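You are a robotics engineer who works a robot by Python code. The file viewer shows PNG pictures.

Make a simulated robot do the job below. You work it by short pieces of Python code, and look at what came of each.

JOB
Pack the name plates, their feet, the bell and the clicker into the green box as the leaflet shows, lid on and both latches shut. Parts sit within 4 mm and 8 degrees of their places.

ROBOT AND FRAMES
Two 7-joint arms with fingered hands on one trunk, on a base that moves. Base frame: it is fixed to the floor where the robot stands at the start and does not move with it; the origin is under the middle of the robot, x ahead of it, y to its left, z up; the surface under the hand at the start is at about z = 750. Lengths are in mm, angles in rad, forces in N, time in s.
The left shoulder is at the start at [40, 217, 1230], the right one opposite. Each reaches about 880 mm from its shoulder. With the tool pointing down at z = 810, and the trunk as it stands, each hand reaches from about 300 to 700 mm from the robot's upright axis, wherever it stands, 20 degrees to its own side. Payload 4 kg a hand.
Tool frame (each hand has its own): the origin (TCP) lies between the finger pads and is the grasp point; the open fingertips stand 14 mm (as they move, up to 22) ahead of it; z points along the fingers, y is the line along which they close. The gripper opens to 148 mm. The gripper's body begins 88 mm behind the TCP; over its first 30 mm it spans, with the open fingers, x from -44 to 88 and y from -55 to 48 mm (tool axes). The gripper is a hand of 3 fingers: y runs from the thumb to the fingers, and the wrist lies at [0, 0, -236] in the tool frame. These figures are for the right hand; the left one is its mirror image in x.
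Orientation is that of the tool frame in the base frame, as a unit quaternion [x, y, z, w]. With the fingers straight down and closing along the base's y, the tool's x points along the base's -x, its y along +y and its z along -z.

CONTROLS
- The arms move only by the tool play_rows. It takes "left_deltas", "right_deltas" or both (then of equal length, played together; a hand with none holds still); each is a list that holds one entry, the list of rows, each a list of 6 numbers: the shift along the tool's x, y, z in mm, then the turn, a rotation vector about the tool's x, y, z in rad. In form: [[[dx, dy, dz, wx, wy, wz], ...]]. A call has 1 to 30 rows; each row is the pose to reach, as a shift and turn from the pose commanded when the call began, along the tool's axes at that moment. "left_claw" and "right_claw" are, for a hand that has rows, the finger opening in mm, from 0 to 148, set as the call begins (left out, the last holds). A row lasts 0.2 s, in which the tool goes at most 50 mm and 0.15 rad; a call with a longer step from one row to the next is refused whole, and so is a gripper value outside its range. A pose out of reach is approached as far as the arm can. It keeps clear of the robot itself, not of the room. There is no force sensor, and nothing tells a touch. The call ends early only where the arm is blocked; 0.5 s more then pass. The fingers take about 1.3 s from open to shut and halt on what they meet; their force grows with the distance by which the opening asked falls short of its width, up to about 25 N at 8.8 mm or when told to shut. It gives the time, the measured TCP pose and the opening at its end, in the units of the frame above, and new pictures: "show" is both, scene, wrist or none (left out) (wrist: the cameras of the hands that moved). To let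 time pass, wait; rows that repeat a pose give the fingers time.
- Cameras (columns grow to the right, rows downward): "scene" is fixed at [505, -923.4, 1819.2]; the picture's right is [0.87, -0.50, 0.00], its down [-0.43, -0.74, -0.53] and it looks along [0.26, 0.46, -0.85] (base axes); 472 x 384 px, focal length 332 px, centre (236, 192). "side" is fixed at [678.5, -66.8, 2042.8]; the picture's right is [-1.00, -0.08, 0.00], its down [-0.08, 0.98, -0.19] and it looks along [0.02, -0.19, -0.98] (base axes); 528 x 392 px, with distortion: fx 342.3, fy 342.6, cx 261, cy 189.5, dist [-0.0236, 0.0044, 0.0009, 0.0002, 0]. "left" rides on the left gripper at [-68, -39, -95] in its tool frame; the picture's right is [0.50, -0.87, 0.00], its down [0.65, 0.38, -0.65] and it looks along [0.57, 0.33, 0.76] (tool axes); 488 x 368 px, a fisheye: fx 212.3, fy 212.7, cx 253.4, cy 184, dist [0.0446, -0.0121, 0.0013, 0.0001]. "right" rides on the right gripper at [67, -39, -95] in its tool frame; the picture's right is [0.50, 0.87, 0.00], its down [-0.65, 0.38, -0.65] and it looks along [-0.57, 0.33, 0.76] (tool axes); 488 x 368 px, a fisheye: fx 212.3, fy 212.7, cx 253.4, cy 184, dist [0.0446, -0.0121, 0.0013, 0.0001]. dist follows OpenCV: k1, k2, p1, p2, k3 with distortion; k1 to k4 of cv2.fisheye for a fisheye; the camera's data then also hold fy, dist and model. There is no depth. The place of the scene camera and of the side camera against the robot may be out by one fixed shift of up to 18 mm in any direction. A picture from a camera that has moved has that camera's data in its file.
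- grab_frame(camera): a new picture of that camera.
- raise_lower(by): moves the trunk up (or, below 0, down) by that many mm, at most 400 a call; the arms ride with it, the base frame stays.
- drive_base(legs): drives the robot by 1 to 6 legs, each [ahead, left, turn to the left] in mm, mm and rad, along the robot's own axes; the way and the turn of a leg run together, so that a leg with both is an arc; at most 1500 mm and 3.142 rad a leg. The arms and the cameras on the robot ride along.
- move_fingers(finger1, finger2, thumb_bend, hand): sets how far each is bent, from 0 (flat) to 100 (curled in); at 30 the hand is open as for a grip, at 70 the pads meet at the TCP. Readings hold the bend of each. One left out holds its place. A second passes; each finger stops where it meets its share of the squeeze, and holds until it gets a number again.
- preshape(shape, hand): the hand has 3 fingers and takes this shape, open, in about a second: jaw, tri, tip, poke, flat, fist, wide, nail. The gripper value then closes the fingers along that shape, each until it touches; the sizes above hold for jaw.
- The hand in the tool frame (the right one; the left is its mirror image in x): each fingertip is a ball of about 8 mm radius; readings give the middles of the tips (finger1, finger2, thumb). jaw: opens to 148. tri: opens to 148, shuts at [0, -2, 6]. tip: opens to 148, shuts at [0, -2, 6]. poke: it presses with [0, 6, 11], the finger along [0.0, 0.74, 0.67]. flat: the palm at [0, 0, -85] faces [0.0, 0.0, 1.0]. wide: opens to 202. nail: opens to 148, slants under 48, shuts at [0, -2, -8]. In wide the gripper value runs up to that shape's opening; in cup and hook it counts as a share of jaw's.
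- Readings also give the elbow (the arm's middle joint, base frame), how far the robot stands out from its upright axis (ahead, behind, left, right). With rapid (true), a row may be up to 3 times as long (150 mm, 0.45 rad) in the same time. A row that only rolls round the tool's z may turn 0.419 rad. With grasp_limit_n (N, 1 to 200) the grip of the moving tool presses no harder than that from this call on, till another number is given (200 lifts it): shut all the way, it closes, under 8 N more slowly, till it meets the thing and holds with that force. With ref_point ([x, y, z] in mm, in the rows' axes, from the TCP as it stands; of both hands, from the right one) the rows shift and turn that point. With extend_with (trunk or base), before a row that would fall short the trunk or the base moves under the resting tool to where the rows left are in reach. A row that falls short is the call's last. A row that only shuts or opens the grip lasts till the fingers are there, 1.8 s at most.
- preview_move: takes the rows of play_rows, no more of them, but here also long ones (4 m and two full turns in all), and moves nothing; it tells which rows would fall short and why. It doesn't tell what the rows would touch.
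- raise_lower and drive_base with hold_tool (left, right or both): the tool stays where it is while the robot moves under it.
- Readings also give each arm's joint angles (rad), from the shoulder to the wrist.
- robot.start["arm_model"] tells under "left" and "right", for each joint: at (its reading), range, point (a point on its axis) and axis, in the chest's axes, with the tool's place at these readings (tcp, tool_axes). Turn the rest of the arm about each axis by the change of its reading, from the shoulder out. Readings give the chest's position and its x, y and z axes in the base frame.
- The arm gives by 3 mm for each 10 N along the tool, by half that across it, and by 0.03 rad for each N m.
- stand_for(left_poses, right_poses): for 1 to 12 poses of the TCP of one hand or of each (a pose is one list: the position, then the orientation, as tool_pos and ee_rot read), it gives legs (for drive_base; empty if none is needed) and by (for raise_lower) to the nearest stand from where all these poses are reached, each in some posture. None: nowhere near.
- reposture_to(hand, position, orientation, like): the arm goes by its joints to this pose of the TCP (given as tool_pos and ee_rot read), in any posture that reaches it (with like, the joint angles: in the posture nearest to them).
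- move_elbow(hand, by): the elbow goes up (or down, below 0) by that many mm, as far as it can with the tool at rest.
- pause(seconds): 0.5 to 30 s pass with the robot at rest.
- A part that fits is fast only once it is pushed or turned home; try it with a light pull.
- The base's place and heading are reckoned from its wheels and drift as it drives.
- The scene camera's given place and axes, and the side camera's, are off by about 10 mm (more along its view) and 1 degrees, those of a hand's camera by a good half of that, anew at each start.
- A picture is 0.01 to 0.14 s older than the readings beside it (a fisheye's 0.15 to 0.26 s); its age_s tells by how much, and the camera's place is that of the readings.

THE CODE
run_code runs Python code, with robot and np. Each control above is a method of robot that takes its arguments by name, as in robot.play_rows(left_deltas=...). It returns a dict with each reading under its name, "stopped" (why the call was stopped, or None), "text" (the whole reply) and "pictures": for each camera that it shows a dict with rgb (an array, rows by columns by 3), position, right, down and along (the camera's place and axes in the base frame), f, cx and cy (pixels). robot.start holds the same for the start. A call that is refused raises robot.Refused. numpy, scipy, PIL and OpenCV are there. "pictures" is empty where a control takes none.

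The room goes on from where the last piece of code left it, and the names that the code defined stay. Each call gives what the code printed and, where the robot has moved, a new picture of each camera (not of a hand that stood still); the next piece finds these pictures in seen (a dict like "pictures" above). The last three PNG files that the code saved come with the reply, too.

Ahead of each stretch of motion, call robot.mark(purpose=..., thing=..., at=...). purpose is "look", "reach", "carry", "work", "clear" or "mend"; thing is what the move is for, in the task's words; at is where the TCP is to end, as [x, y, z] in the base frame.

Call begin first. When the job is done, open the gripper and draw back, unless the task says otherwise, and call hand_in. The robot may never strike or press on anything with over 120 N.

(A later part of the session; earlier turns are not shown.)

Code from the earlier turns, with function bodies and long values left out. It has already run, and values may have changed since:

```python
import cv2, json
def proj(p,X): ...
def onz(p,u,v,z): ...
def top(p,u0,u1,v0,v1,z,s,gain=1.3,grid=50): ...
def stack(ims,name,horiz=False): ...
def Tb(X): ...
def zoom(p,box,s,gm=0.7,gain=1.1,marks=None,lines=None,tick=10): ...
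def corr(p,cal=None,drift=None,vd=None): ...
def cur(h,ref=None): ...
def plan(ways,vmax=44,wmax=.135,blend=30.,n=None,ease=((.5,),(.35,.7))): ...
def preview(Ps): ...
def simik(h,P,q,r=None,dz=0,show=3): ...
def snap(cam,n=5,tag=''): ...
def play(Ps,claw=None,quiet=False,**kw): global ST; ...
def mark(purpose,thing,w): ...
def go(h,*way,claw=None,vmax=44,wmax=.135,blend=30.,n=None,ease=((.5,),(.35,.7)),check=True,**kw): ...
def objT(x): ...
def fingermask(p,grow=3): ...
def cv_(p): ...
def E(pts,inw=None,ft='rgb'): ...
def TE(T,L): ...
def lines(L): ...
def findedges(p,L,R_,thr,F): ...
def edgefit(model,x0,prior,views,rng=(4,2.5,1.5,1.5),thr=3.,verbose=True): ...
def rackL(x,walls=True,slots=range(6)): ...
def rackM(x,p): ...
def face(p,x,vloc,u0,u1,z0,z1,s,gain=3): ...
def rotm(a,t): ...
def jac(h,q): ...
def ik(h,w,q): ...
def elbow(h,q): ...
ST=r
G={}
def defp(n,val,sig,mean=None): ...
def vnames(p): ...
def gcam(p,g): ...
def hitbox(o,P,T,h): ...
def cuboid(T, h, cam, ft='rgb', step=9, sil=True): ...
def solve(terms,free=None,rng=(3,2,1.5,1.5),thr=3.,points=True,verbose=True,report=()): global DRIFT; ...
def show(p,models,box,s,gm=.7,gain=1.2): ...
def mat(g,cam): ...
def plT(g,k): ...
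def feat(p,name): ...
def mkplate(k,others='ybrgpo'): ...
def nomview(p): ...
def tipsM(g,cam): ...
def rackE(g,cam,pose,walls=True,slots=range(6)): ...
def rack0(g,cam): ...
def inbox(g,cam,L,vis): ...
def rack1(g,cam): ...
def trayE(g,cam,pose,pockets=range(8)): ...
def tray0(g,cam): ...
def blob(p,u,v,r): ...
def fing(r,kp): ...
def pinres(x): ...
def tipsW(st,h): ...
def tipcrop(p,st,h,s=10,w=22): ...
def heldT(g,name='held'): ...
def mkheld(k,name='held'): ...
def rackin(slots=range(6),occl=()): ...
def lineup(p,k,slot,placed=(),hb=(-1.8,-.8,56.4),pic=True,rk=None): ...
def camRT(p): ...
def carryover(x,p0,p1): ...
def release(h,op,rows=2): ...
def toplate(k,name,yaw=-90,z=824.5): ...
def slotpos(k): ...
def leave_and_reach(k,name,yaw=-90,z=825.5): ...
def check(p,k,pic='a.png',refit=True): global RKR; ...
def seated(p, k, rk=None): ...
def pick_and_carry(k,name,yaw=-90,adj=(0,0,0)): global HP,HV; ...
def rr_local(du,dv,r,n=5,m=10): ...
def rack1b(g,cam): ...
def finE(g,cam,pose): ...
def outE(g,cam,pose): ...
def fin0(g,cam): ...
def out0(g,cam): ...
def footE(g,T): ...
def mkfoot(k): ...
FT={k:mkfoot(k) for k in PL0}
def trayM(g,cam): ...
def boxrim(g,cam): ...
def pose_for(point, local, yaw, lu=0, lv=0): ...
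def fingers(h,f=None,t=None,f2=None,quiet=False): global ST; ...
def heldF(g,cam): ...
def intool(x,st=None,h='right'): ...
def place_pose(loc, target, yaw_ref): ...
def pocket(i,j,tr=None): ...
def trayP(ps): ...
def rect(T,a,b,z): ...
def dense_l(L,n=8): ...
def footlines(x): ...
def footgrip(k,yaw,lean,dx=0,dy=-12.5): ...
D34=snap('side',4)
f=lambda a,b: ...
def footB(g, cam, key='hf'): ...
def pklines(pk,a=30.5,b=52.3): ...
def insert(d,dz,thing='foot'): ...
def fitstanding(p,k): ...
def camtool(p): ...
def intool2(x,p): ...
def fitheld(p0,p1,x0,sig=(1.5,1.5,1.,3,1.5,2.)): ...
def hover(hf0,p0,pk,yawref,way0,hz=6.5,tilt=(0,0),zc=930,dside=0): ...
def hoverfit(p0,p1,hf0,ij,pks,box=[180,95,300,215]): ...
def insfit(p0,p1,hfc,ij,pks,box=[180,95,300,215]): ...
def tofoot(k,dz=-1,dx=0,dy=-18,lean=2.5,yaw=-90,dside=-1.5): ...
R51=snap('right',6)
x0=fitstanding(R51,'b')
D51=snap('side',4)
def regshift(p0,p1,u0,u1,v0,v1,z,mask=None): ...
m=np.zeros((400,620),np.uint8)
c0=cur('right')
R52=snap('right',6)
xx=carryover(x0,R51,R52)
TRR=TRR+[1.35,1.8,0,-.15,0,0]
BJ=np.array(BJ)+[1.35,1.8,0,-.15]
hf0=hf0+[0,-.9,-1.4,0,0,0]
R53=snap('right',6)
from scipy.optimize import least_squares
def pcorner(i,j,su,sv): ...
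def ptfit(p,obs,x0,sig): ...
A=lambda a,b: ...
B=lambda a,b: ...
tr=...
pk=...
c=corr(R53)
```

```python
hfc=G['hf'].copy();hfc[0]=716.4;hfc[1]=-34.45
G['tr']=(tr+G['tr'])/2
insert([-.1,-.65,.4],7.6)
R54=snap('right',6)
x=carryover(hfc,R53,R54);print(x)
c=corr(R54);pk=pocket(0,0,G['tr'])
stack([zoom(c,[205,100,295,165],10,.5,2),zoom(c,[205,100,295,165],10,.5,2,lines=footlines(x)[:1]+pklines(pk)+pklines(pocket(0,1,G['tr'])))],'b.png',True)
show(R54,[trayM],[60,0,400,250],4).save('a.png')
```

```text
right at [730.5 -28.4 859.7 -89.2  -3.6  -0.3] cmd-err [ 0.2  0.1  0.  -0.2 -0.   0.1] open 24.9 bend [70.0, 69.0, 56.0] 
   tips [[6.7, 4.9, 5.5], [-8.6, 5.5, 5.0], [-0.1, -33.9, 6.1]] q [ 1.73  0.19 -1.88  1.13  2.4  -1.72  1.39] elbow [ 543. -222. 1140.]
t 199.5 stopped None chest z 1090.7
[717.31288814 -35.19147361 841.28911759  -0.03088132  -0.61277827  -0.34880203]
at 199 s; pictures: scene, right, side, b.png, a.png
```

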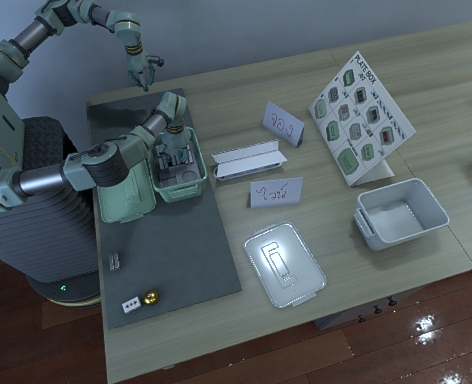

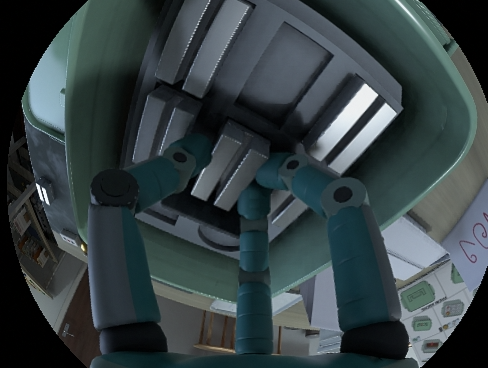

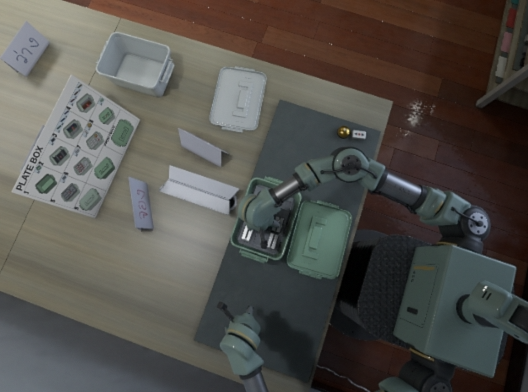

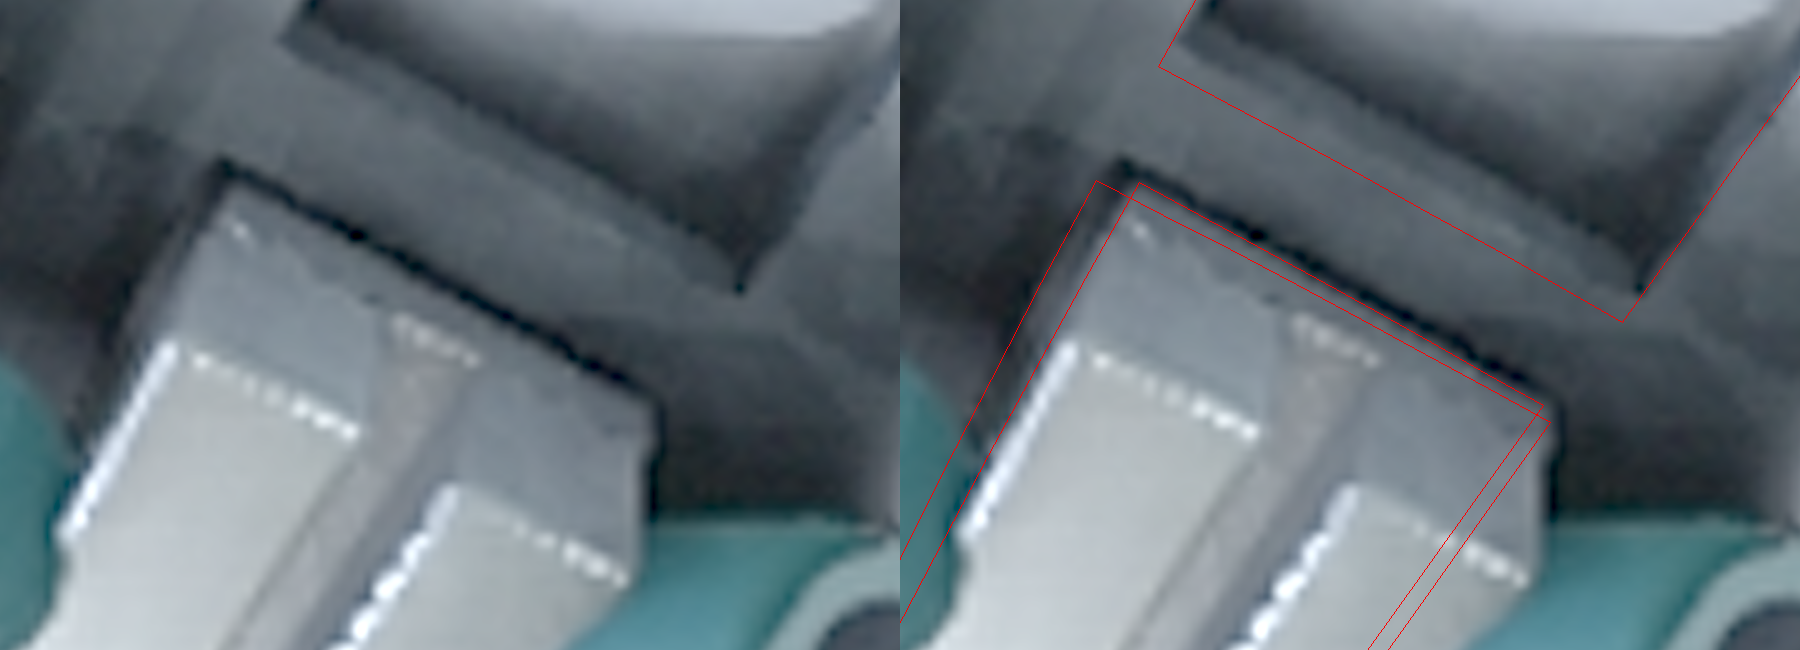

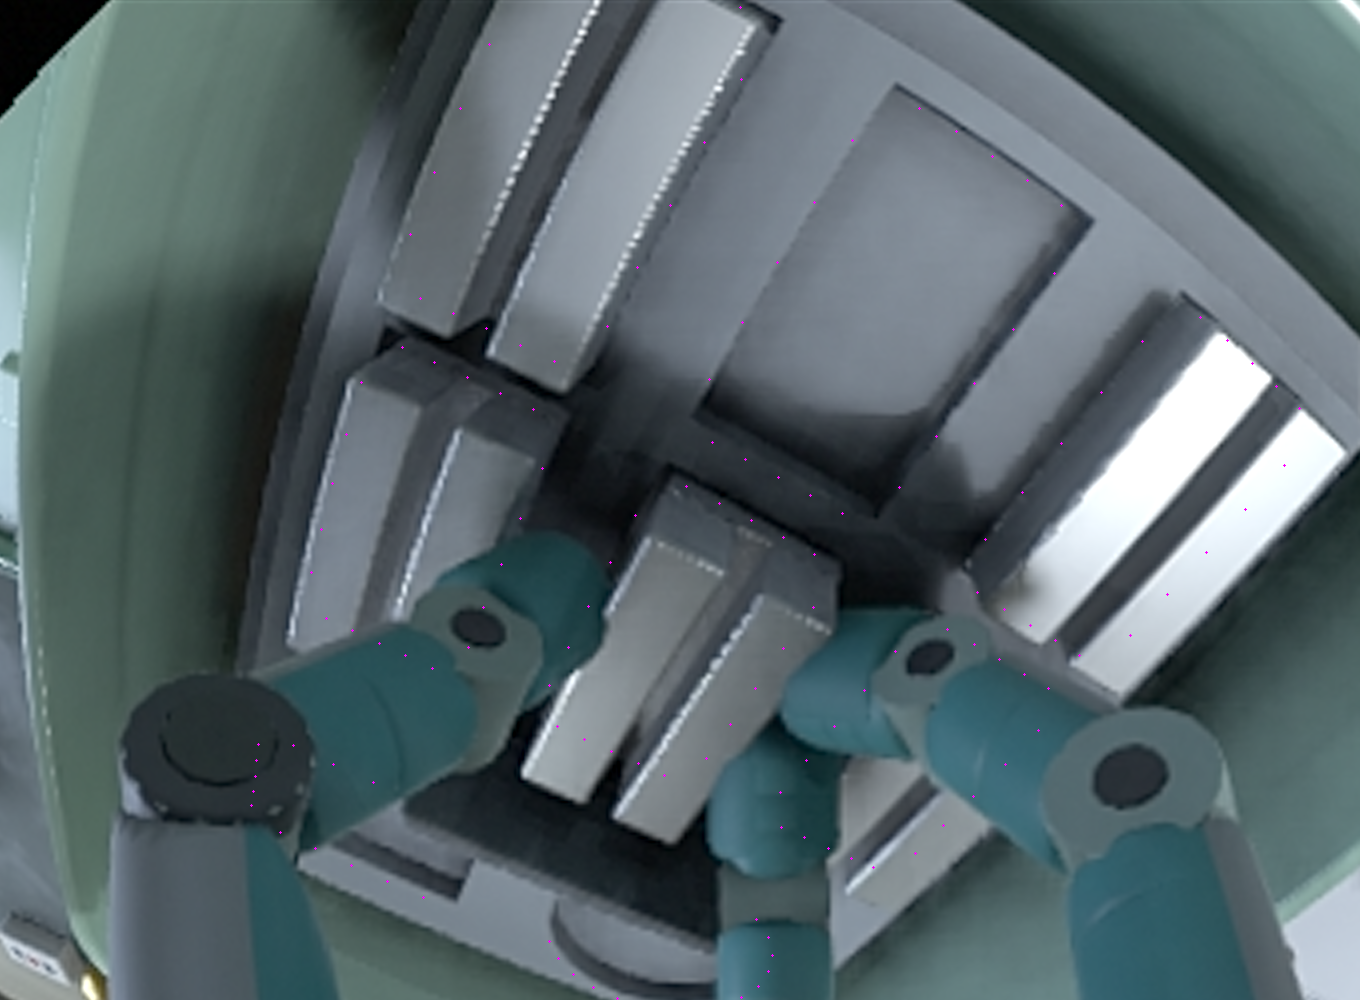

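```python
C=lambda a,b:(205+a/10,100+b/10)
tr=ptfit(R54,[(pcorner(0,1,-1,1),A(897,86)),(pcorner(0,1,1,1),A(1094,219)),(pcorner(0,1,-1,-1),C(278,38)),(pcorner(0,1,1,-1),C(741,298)),(pcorner(0,0,-1,1),C(220,156)),(pcorner(-1,1,1,1),A(781,21)),(pcorner(1,1,-1,1),A(1184,291))],TRR,np.array([3,3,3,1,.2,.2]))
print(tr.round(2));pk=pocket(0,0,tr);print((x[:3]-pk).round(2))
```

```text
px res [-0.5 -0.7  0.2  0.3  0.3  0.6  0.   0.1 -0.1  0.1  0.7 -0.2 -0.7 -0.2]
[717.1  -43.66 832.35   0.53   0.09  -0.07]
[ 0.31 -0.47 -1.04]
at 199 s; pictures: none, as the robot has not moved
```

```python
c0=cur('right')
play({'right':np.array([c0+[0,.1,-1.5,0,0,0]])})
R55=snap('right',6)
def track(p0,p1,q,r=7):
    a,b=[cv2.resize(p['rgb'].mean(2).astype(np.float32),None,fx=4,fy=4,interpolation=cv2.INTER_CUBIC) for p in(p0,p1)];out=[]
    for x,y in q:
        X,Y=int(round(x*4+1.5)),int(round(y*4+1.5));R=r*4;S=R+32
        t=a[max(0,Y-R):Y+R,X-R:X+R];y0=max(0,Y-S);w=b[y0:Y+S,X-S:X+S];m=cv2.matchTemplate(w,t,cv2.TM_CCOEFF_NORMED);j,i=np.unravel_index(m.argmax(),m.shape)
        out.append((x+(X-S+i-(X-R))/4,y+(y0+j-max(0,Y-R))/4))
    return out
Lc=[pcorner(0,1,-1,1),pcorner(0,1,1,1),pcorner(0,1,-1,-1),pcorner(0,1,1,-1),pcorner(-1,1,1,1),pcorner(1,1,-1,1)]
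q54=[A(897,86),A(1094,219),C(278,38),C(741,298),A(781,21),A(1184,291)]
q55=track(R54,R55,q54,5);print(np.round(np.array(q55)-q54,1))
tr=ptfit(R55,list(zip(Lc,q55)),TRR,np.array([3,3,3,1,.2,.2]));pk=pocket(0,0,tr);x=carryover(hfc,R53,R55);print((x[:3]-pk).round(2))
c=corr(R55);stack([zoom(corr(R54),[180,100,300,220],7,.5,1.8),zoom(c,[180,100,300,220],7,.5,1.8)],'b.png',True)
```

```text
right at [730.8 -29.2 858.5 -89.2  -3.6  -0.3] cmd-err [ 0.5 -0.8  0.3 -0.2 -0.   0.1] open 24.9 bend [70.0, 69.0, 56.0] 
   tips [[6.7, 4.9, 5.5], [-8.6, 5.5, 5.0], [-0.1, -33.9, 6.1]] q [ 1.73  0.19 -1.88  1.13  2.4  -1.72  1.39] elbow [ 542. -222. 1142.]
t 200.2 stopped None chest z 1090.7
[[ 1.8 -1. ]
 [ 3.   0. ]
 [ 0.2  1. ]
 [ 2.   0.8]
 [ 1.2 -0.5]
 [ 3.2  0.5]]
px res [-0.4 -0.5 -0.   0.3  0.9  0.5 -0.3  0.7  0.7 -0.8 -0.9 -0.3]
[-0.38 -1.1  -3.3 ]
at 200 s; pictures: scene, side, b.png
```

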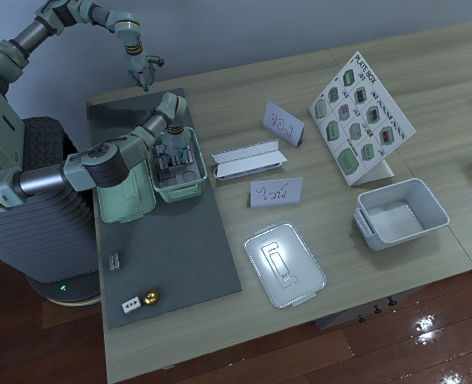

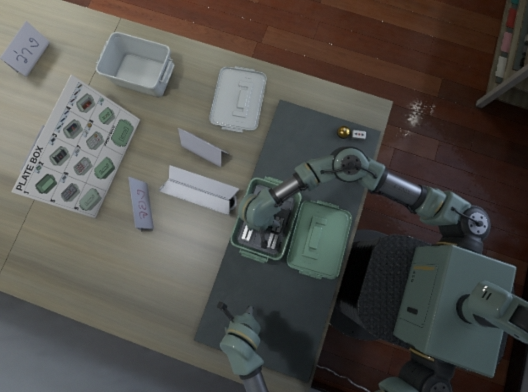

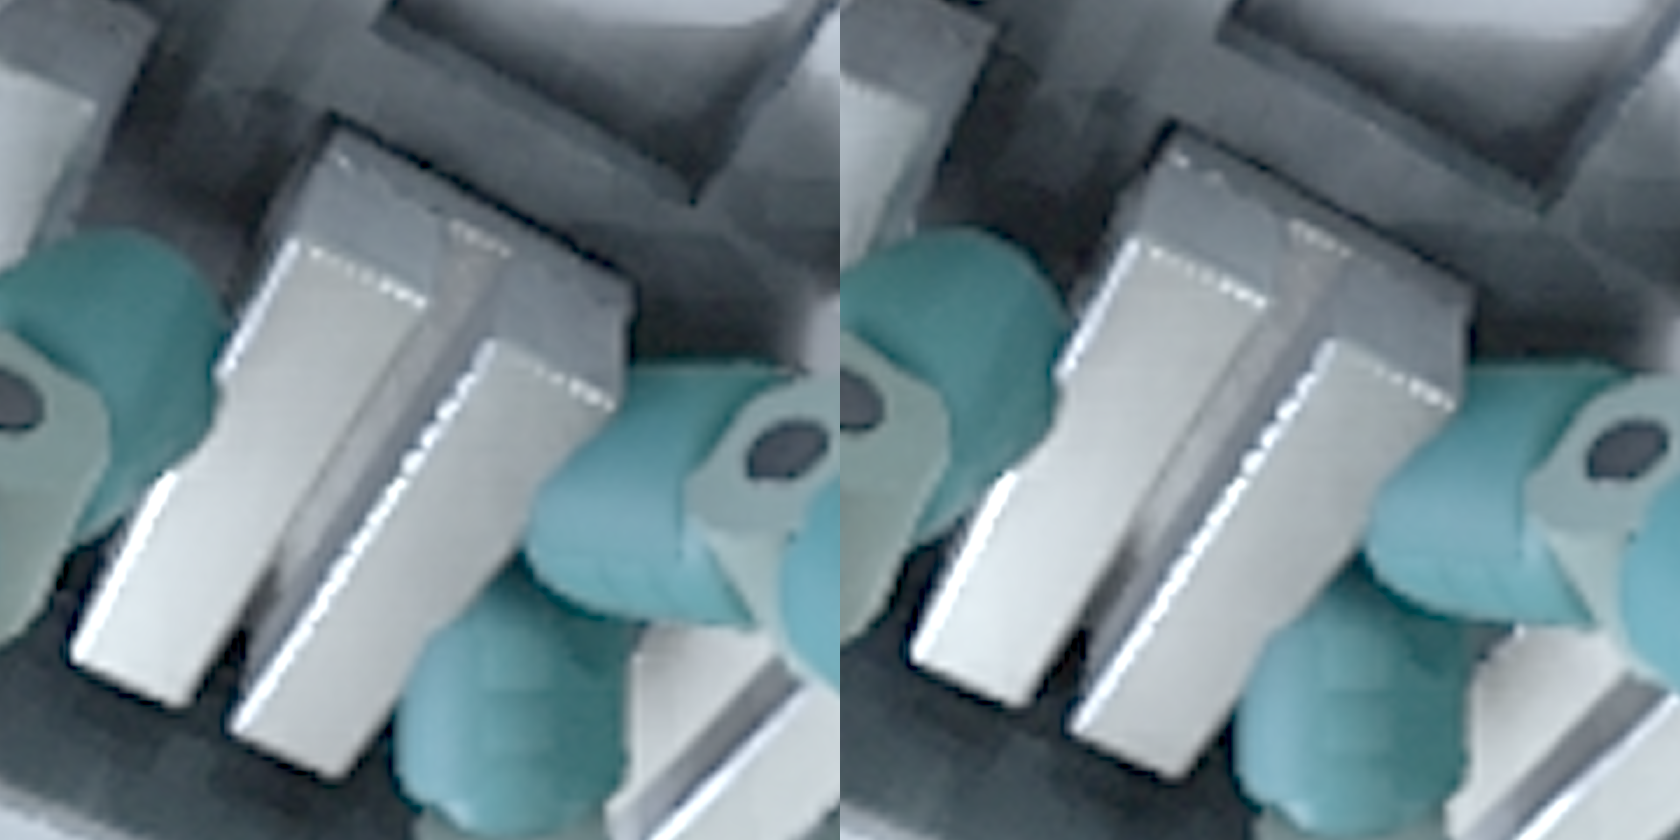

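```python
c0=cur('right');mark('clear','foot',c0+[0,0,30,0,0,0])
fingers('right',f=67,t=54)
R56=snap('right',6)
c=corr(R56);pk=pocket(0,0,tr)
stack([zoom(corr(R55),[130,70,340,240],4,.5,1.6),zoom(c,[130,70,340,240],4,.5,1.6)],'b.png',True)
```

```text
right at [731.1 -28.9 859.  -89.2  -3.6  -0.3] cmd-err [ 0.8 -0.5  0.8 -0.2 -0.   0.1] open 34.4 bend [67.0, 68.0, 52.0] 
   tips [[10.5, 8.9, 4.1], [-12.7, 6.1, 4.4], [-0.9, -39.6, 6.0]] q [ 1.73  0.19 -1.88  1.13  2.4  -1.72  1.39] elbow [ 539. -222. 1140.]
t 201.6 stopped None chest z 1090.7
at 202 s; pictures: scene, right, side, b.png
```

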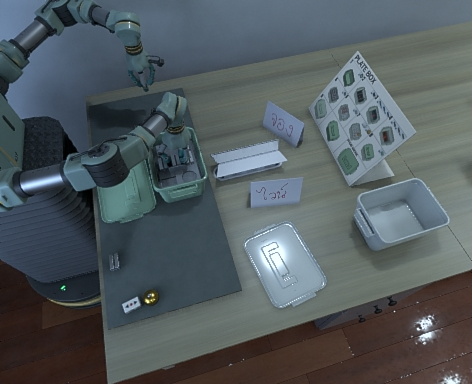

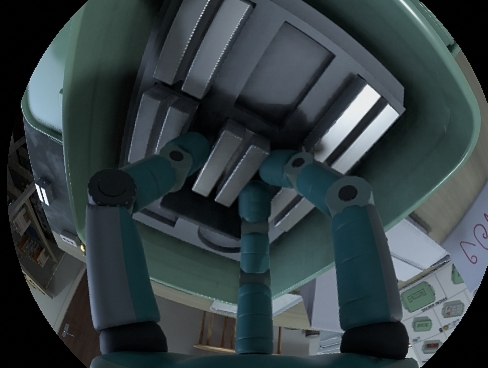

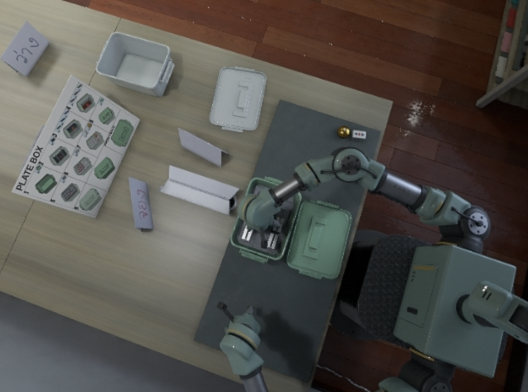

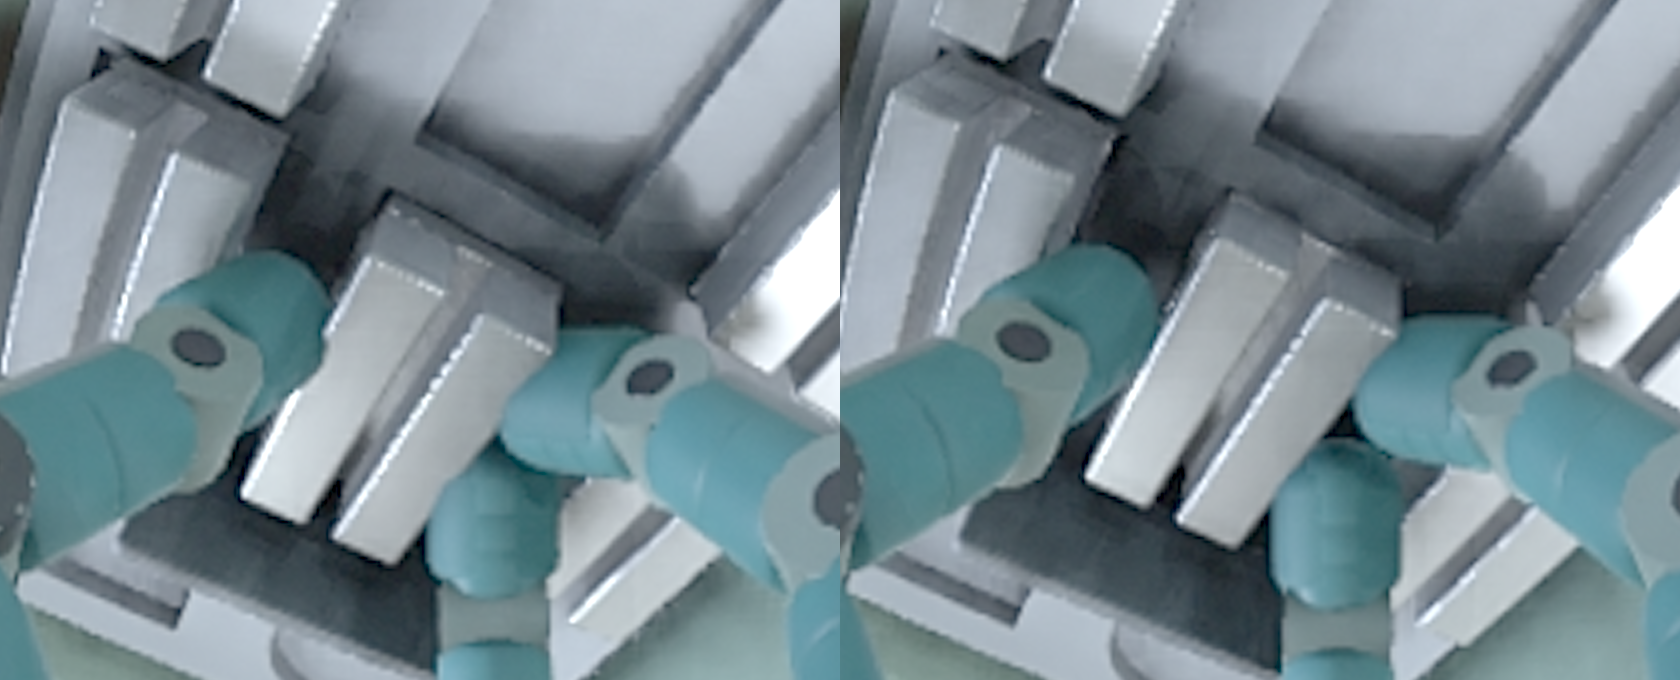

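```python
w=footgrip('y',-90,-3,dx=0,dy=-17);w[2]+=2.0;c0=cur('right')
ways=[[c0[0]-4,c0[1]-6,918,*c0[3:]],[530,-245,918,*w[3:]],[w[0],w[1],845,*w[3:]],w]
P=plan({'right':ways})['right'];simik('right',P,ST['right_joint angles'],show=4);preview({'right':P})
mark('reach','foot',w)
play({'right':np.array([c0+[0,0,22,0,0,0]])},quiet=True)
go('right',*ways,claw=66,blend=22,ease=((.7,),(.3,.65)))
R57=snap('right',6)
x0=fitstanding(R57,'y');print(intool2(x0,R57)[0])
stack([zoom(corr(R57),[150,75,330,235],5,.6,1.3),zoom(corr(R57),[150,75,330,235],5,.6,1.3,lines=footlines(x0))],'a.png',True)
D57=snap('side',4);stack([top(corr(p),600,830,-200,110,856,3,1.2,grid=50) for p in (D51,D57)],'b.png',True)
```

```text
0 [729. -30. 879. -89.  -4.  -0.] [ 1.75  0.19 -1.87  1.11  2.44 -1.76  1.38] elbow [ 542. -219. 1149.] err 0.0
4 [ 633. -134.  918.  -89.   -3.   -0.] [ 1.92  0.59 -1.91  1.72  2.42 -1.72  1.55] elbow [ 484. -357. 1193.] err 0.0
8 [ 522. -255.  908.  -90.   -3.   -0.] [ 2.03  1.05 -1.98  2.16  2.35 -1.77  1.58] elbow [ 370. -479. 1173.] err 0.0
12 [ 461. -323.  798.  -90.   -3.    0.] [ 1.79  1.33 -2.06  2.28  1.96 -1.62  1.42] elbow [ 293. -524. 1104.] err 0.0
13 [ 461. -323.  783.  -90.   -3.    0.] [ 1.75  1.32 -2.07  2.27  1.9  -1.58  1.41] elbow [ 296. -523. 1100.] err 0.0
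every row is in reach
right fingertips at the last pose, as now bent (base frame): [[380.0, -415.0, 779.0], [372.0, -438.0, 778.0], [330.0, -415.0, 780.0]]
right at [ 460.3 -322.3  783.5  -89.7   -3.1    0.1] cmd-err [-0.8  0.4  0.4  0.  -0.1  0.1] open 66.2 bend [52.0, 52.0, 52.0] 
   tips [[35.6, 20.7, 6.5], [-36.4, 19.8, 5.4], [0.2, -40.9, 6.1]] q [ 1.75  1.32 -2.06  2.3   1.91 -1.6   1.44] elbow [ 294. -526. 1099.]
t 206.3 stopped None chest z 1091.7
res 122/heldF:56:0.11
hf [ 444.67 -320.67  763.86    0.34    0.11   -0.09] +- [0.11 0.23 0.26 0.14 0.22 0.27]
[  0.557988   -14.56915474  20.24943034]
at 206 s; pictures: scene, right, side, a.png, b.png
```

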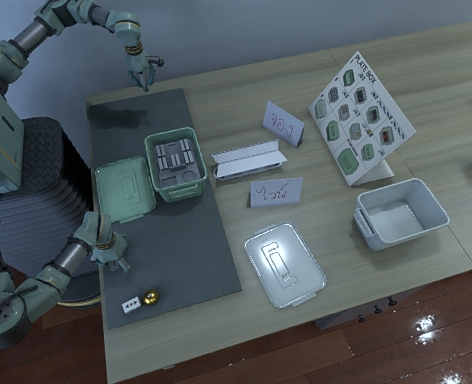

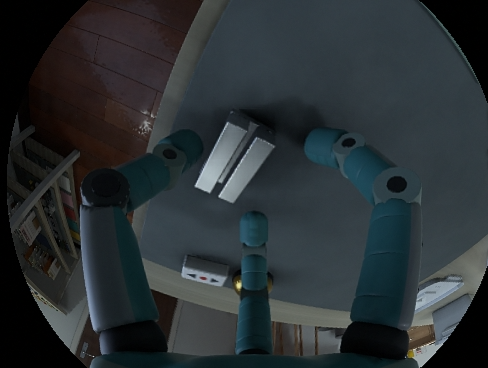

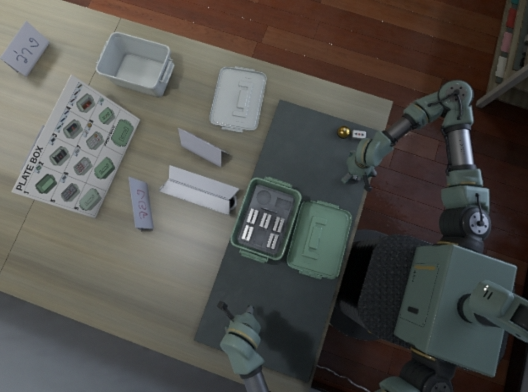

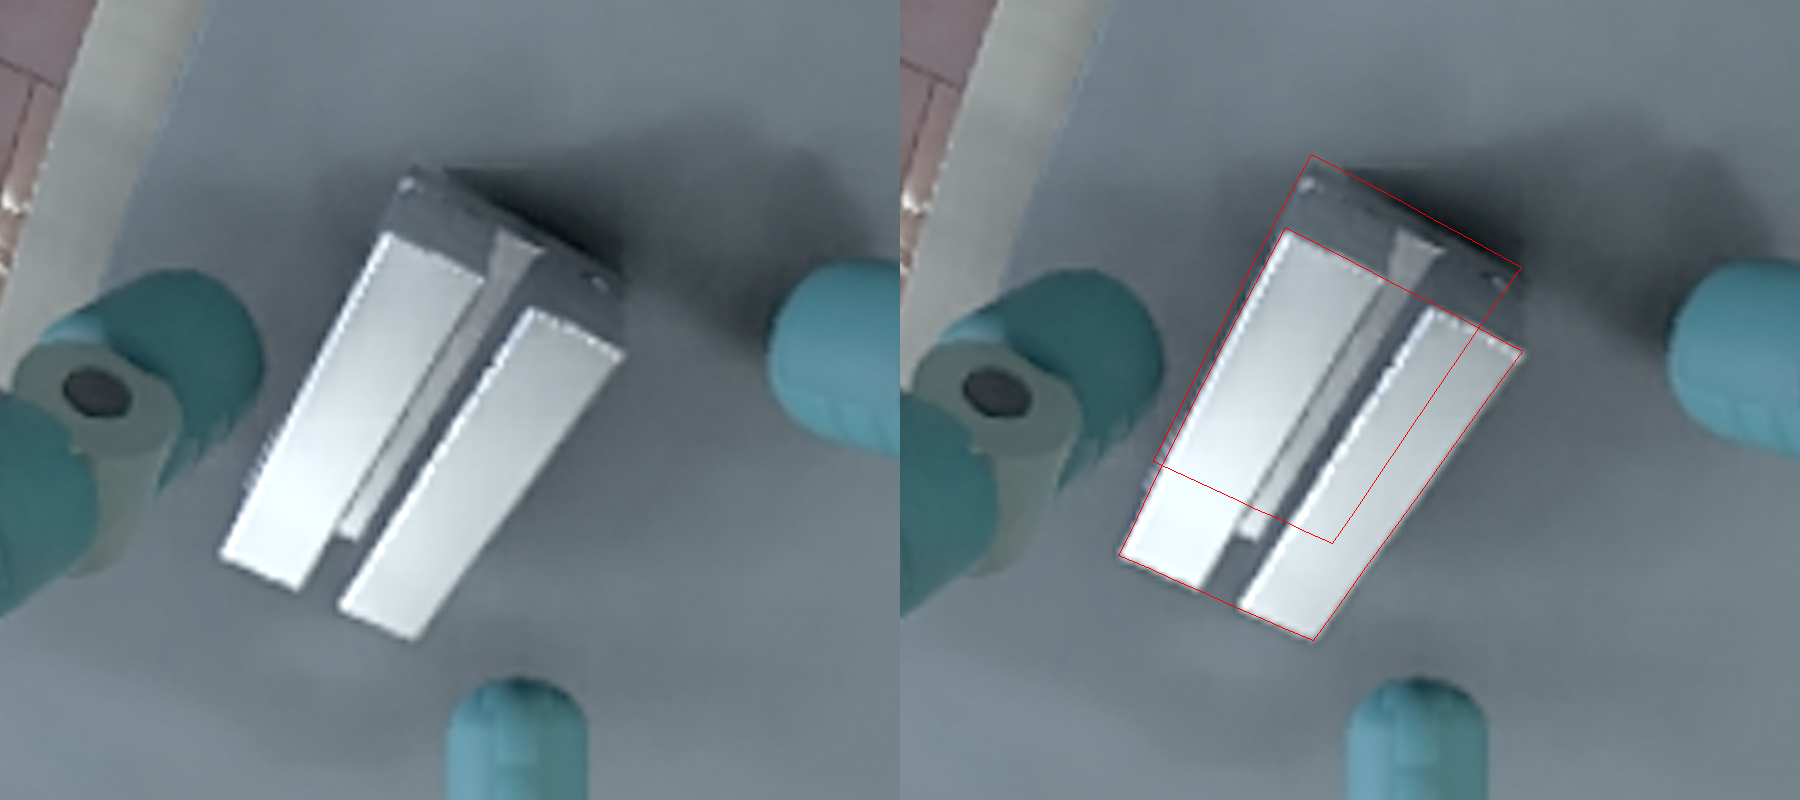

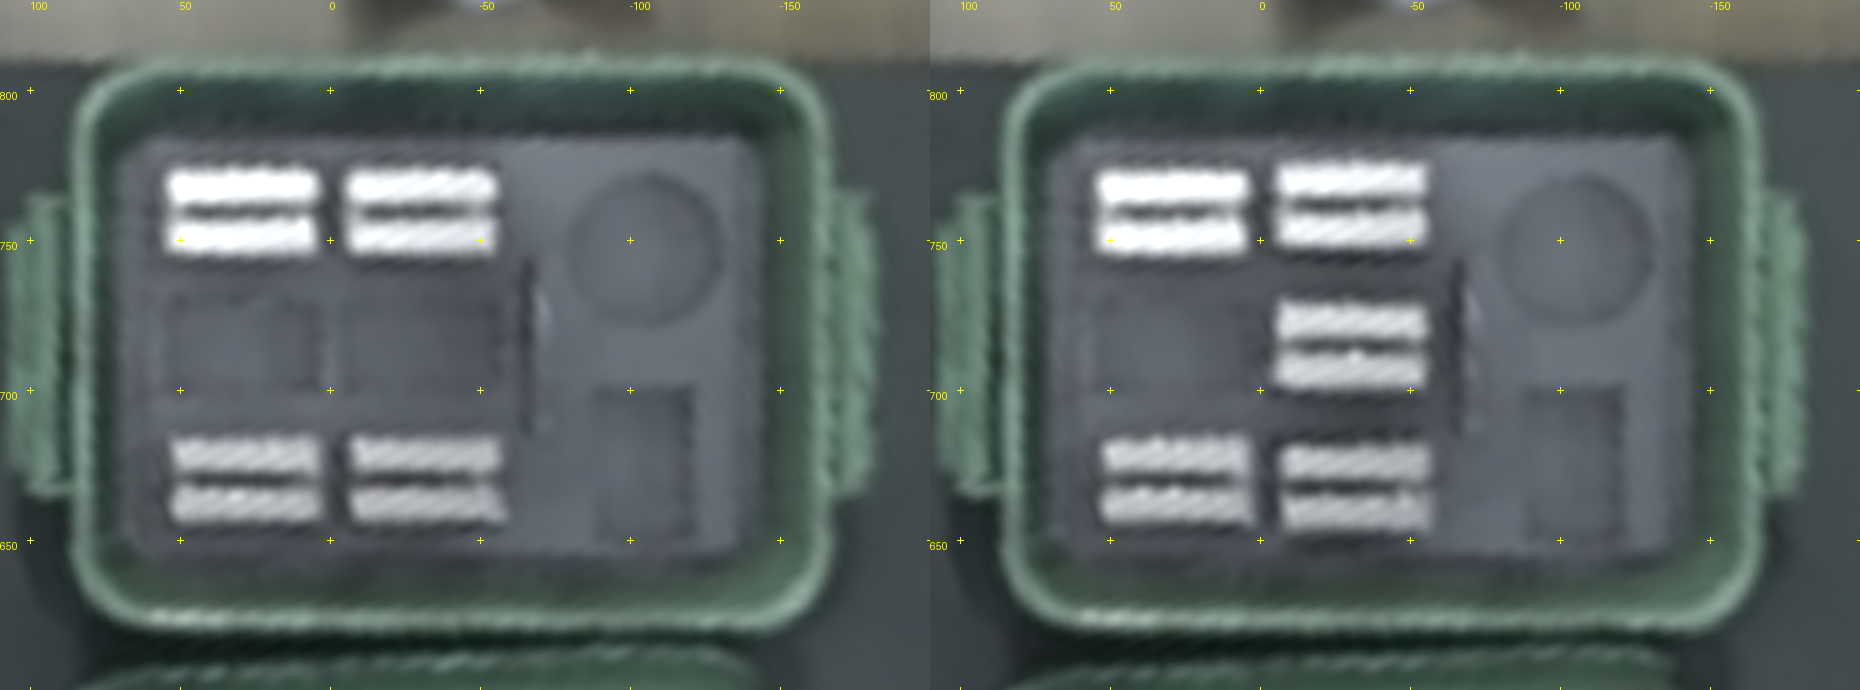

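```python
c0=cur('right');play({'right':np.array([c0+[0,0,-1.0,0,0,0]])},quiet=True)
fingers('right',f=69,t=57)
R58=snap('right',6)
xx=carryover(x0,R57,R58)
defp('hf',[xx[0]+.5,xx[1],xx[2]+1,x0[3],0,0],(2,2,1.2,3,1.5,2.));solve([(R58,heldF,['hf'])],free=['hf'],points=False,rng=(3,2,1.5,1.2,1.2),thr=4);hf0=G['hf'].copy()
print(intool2(hf0,R58)[0])
stack([zoom(corr(R58),[180,100,300,220],7,.6,1.3),zoom(corr(R58),[180,100,300,220],7,.6,1.3,lines=footlines(G['hf']))],'a.png',True)
```

```text
right at [ 460.5 -322.7  783.2  -89.8   -3.1   -0.1] cmd-err [-0.7  0.   1.1 -0.  -0.1 -0.1] open 26.6 bend [70.0, 69.0, 55.0] 
   tips [[7.5, 5.0, 6.4], [-8.4, 4.7, 5.7], [-0.1, -35.7, 6.7]] q [ 1.75  1.32 -2.06  2.29  1.91 -1.59  1.44] elbow [ 294. -526. 1099.]
t 208.3 stopped None chest z 1091.7
res 124/heldF:43:0.14
hf [ 445.85 -322.35  762.6     0.79    0.06   -0.09] +- [0.24 0.45 0.48 0.17 0.44 0.62]
[ -0.02393352 -13.68126033  19.56003362]
at 208 s; pictures: scene, right, side, a.png
```

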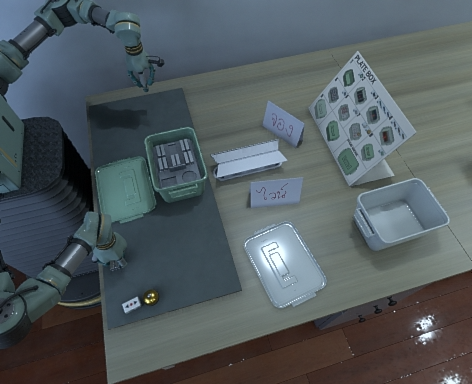

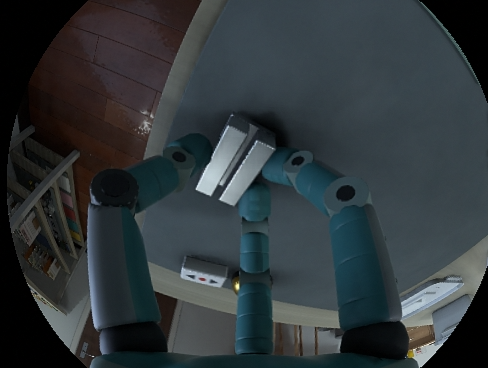

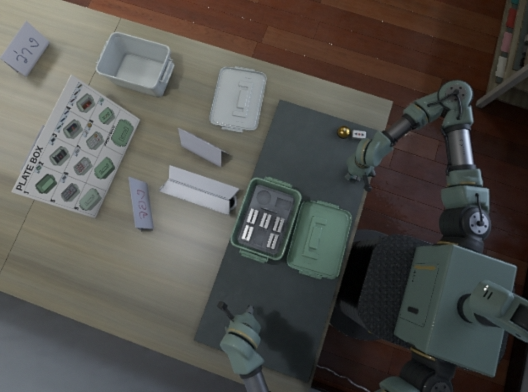

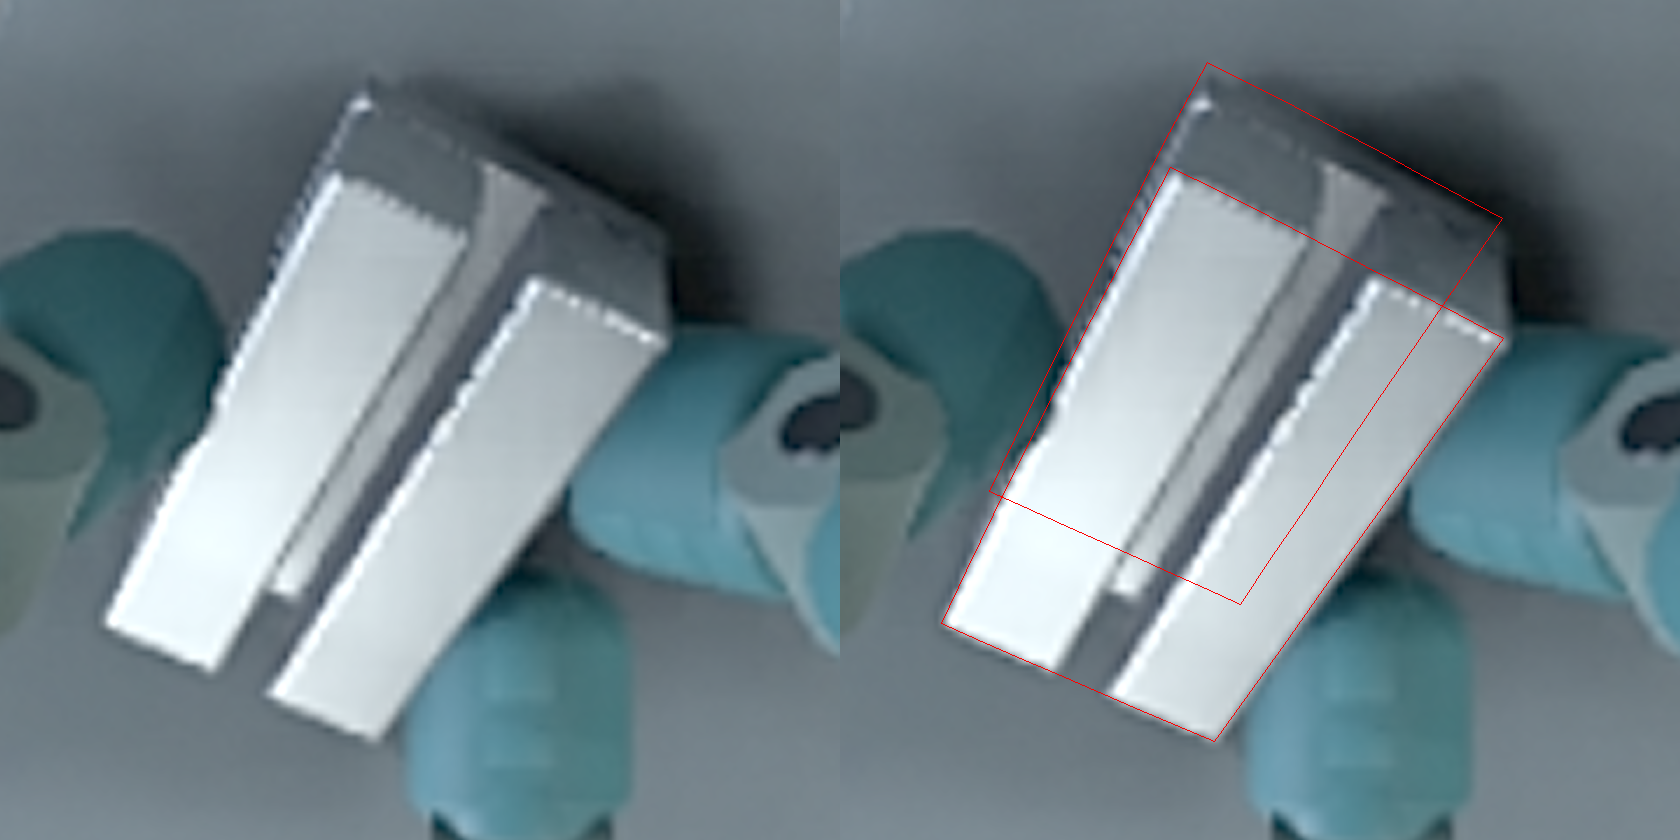

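```python
R58b=snap('right',4);print('change',np.abs(R58b['rgb']-R58['rgb'])[110:220,170:320].mean())
hf0=hf0+[0,-.7,-1.2,-.2,0,0]
loc=intool2(hf0,R58);pk=pocket(0,1,TRR);w=place_pose(loc,[pk[0]+.5,pk[1]-.5,pk[2]+5,.4,0,0],-90);print(w.round(1))
c0=cur('right');mark('carry','foot',w)
go('right',[*c0[:2],835,*c0[3:]],[545,-245,930,*w[3:]],[w[0]-14,w[1]-20,930,*w[3:]],[w[0],w[1],900,*w[3:]],w,blend=25)
R59=snap('right',6)
pk=hoverfit(R58,R59,hf0,(0,1),[4],box=[180,95,300,215])
```

```text
change 1.9617239
[730.8  25.8 867.6 -90.   -3.2  -0.1]
right at [727.9  24.5 869.2 -89.8  -3.1  -0.1] cmd-err [-2.9 -1.3  1.6  0.2  0.1  0. ] open 25.7 bend [69.0, 69.0, 55.0] 
   tips [[11.2, 1.4, 6.0], [-10.0, 2.3, 5.8], [0.1, -38.5, 6.2]] q [ 1.74  0.07 -1.88  1.04  2.44 -1.72  1.43] elbow [ 543. -175. 1146.]
t 212.7 stopped None chest z 1091.9
carried [712.7  24.3 849.2   0.6  -0.1  -0.2]
res 126/trayS:7:0.07
tr [712.97 -47.38 826.72   0.3    0.03  -0.01] +- [0.88 0.46 1.01 0.63 0.3  0.3 ]
res 126/footB:28:0.10
hf [711.64  23.38 849.36   1.19  -2.93   0.08] +- [0.49 0.2  0.37 0.39 0.29 1.24]
pocket [712.6   21.77 836.73] foot-pocket [-0.96  1.61 12.63] yaw 0.88
at 213 s; pictures: scene, right, side, a.png, b.png
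```

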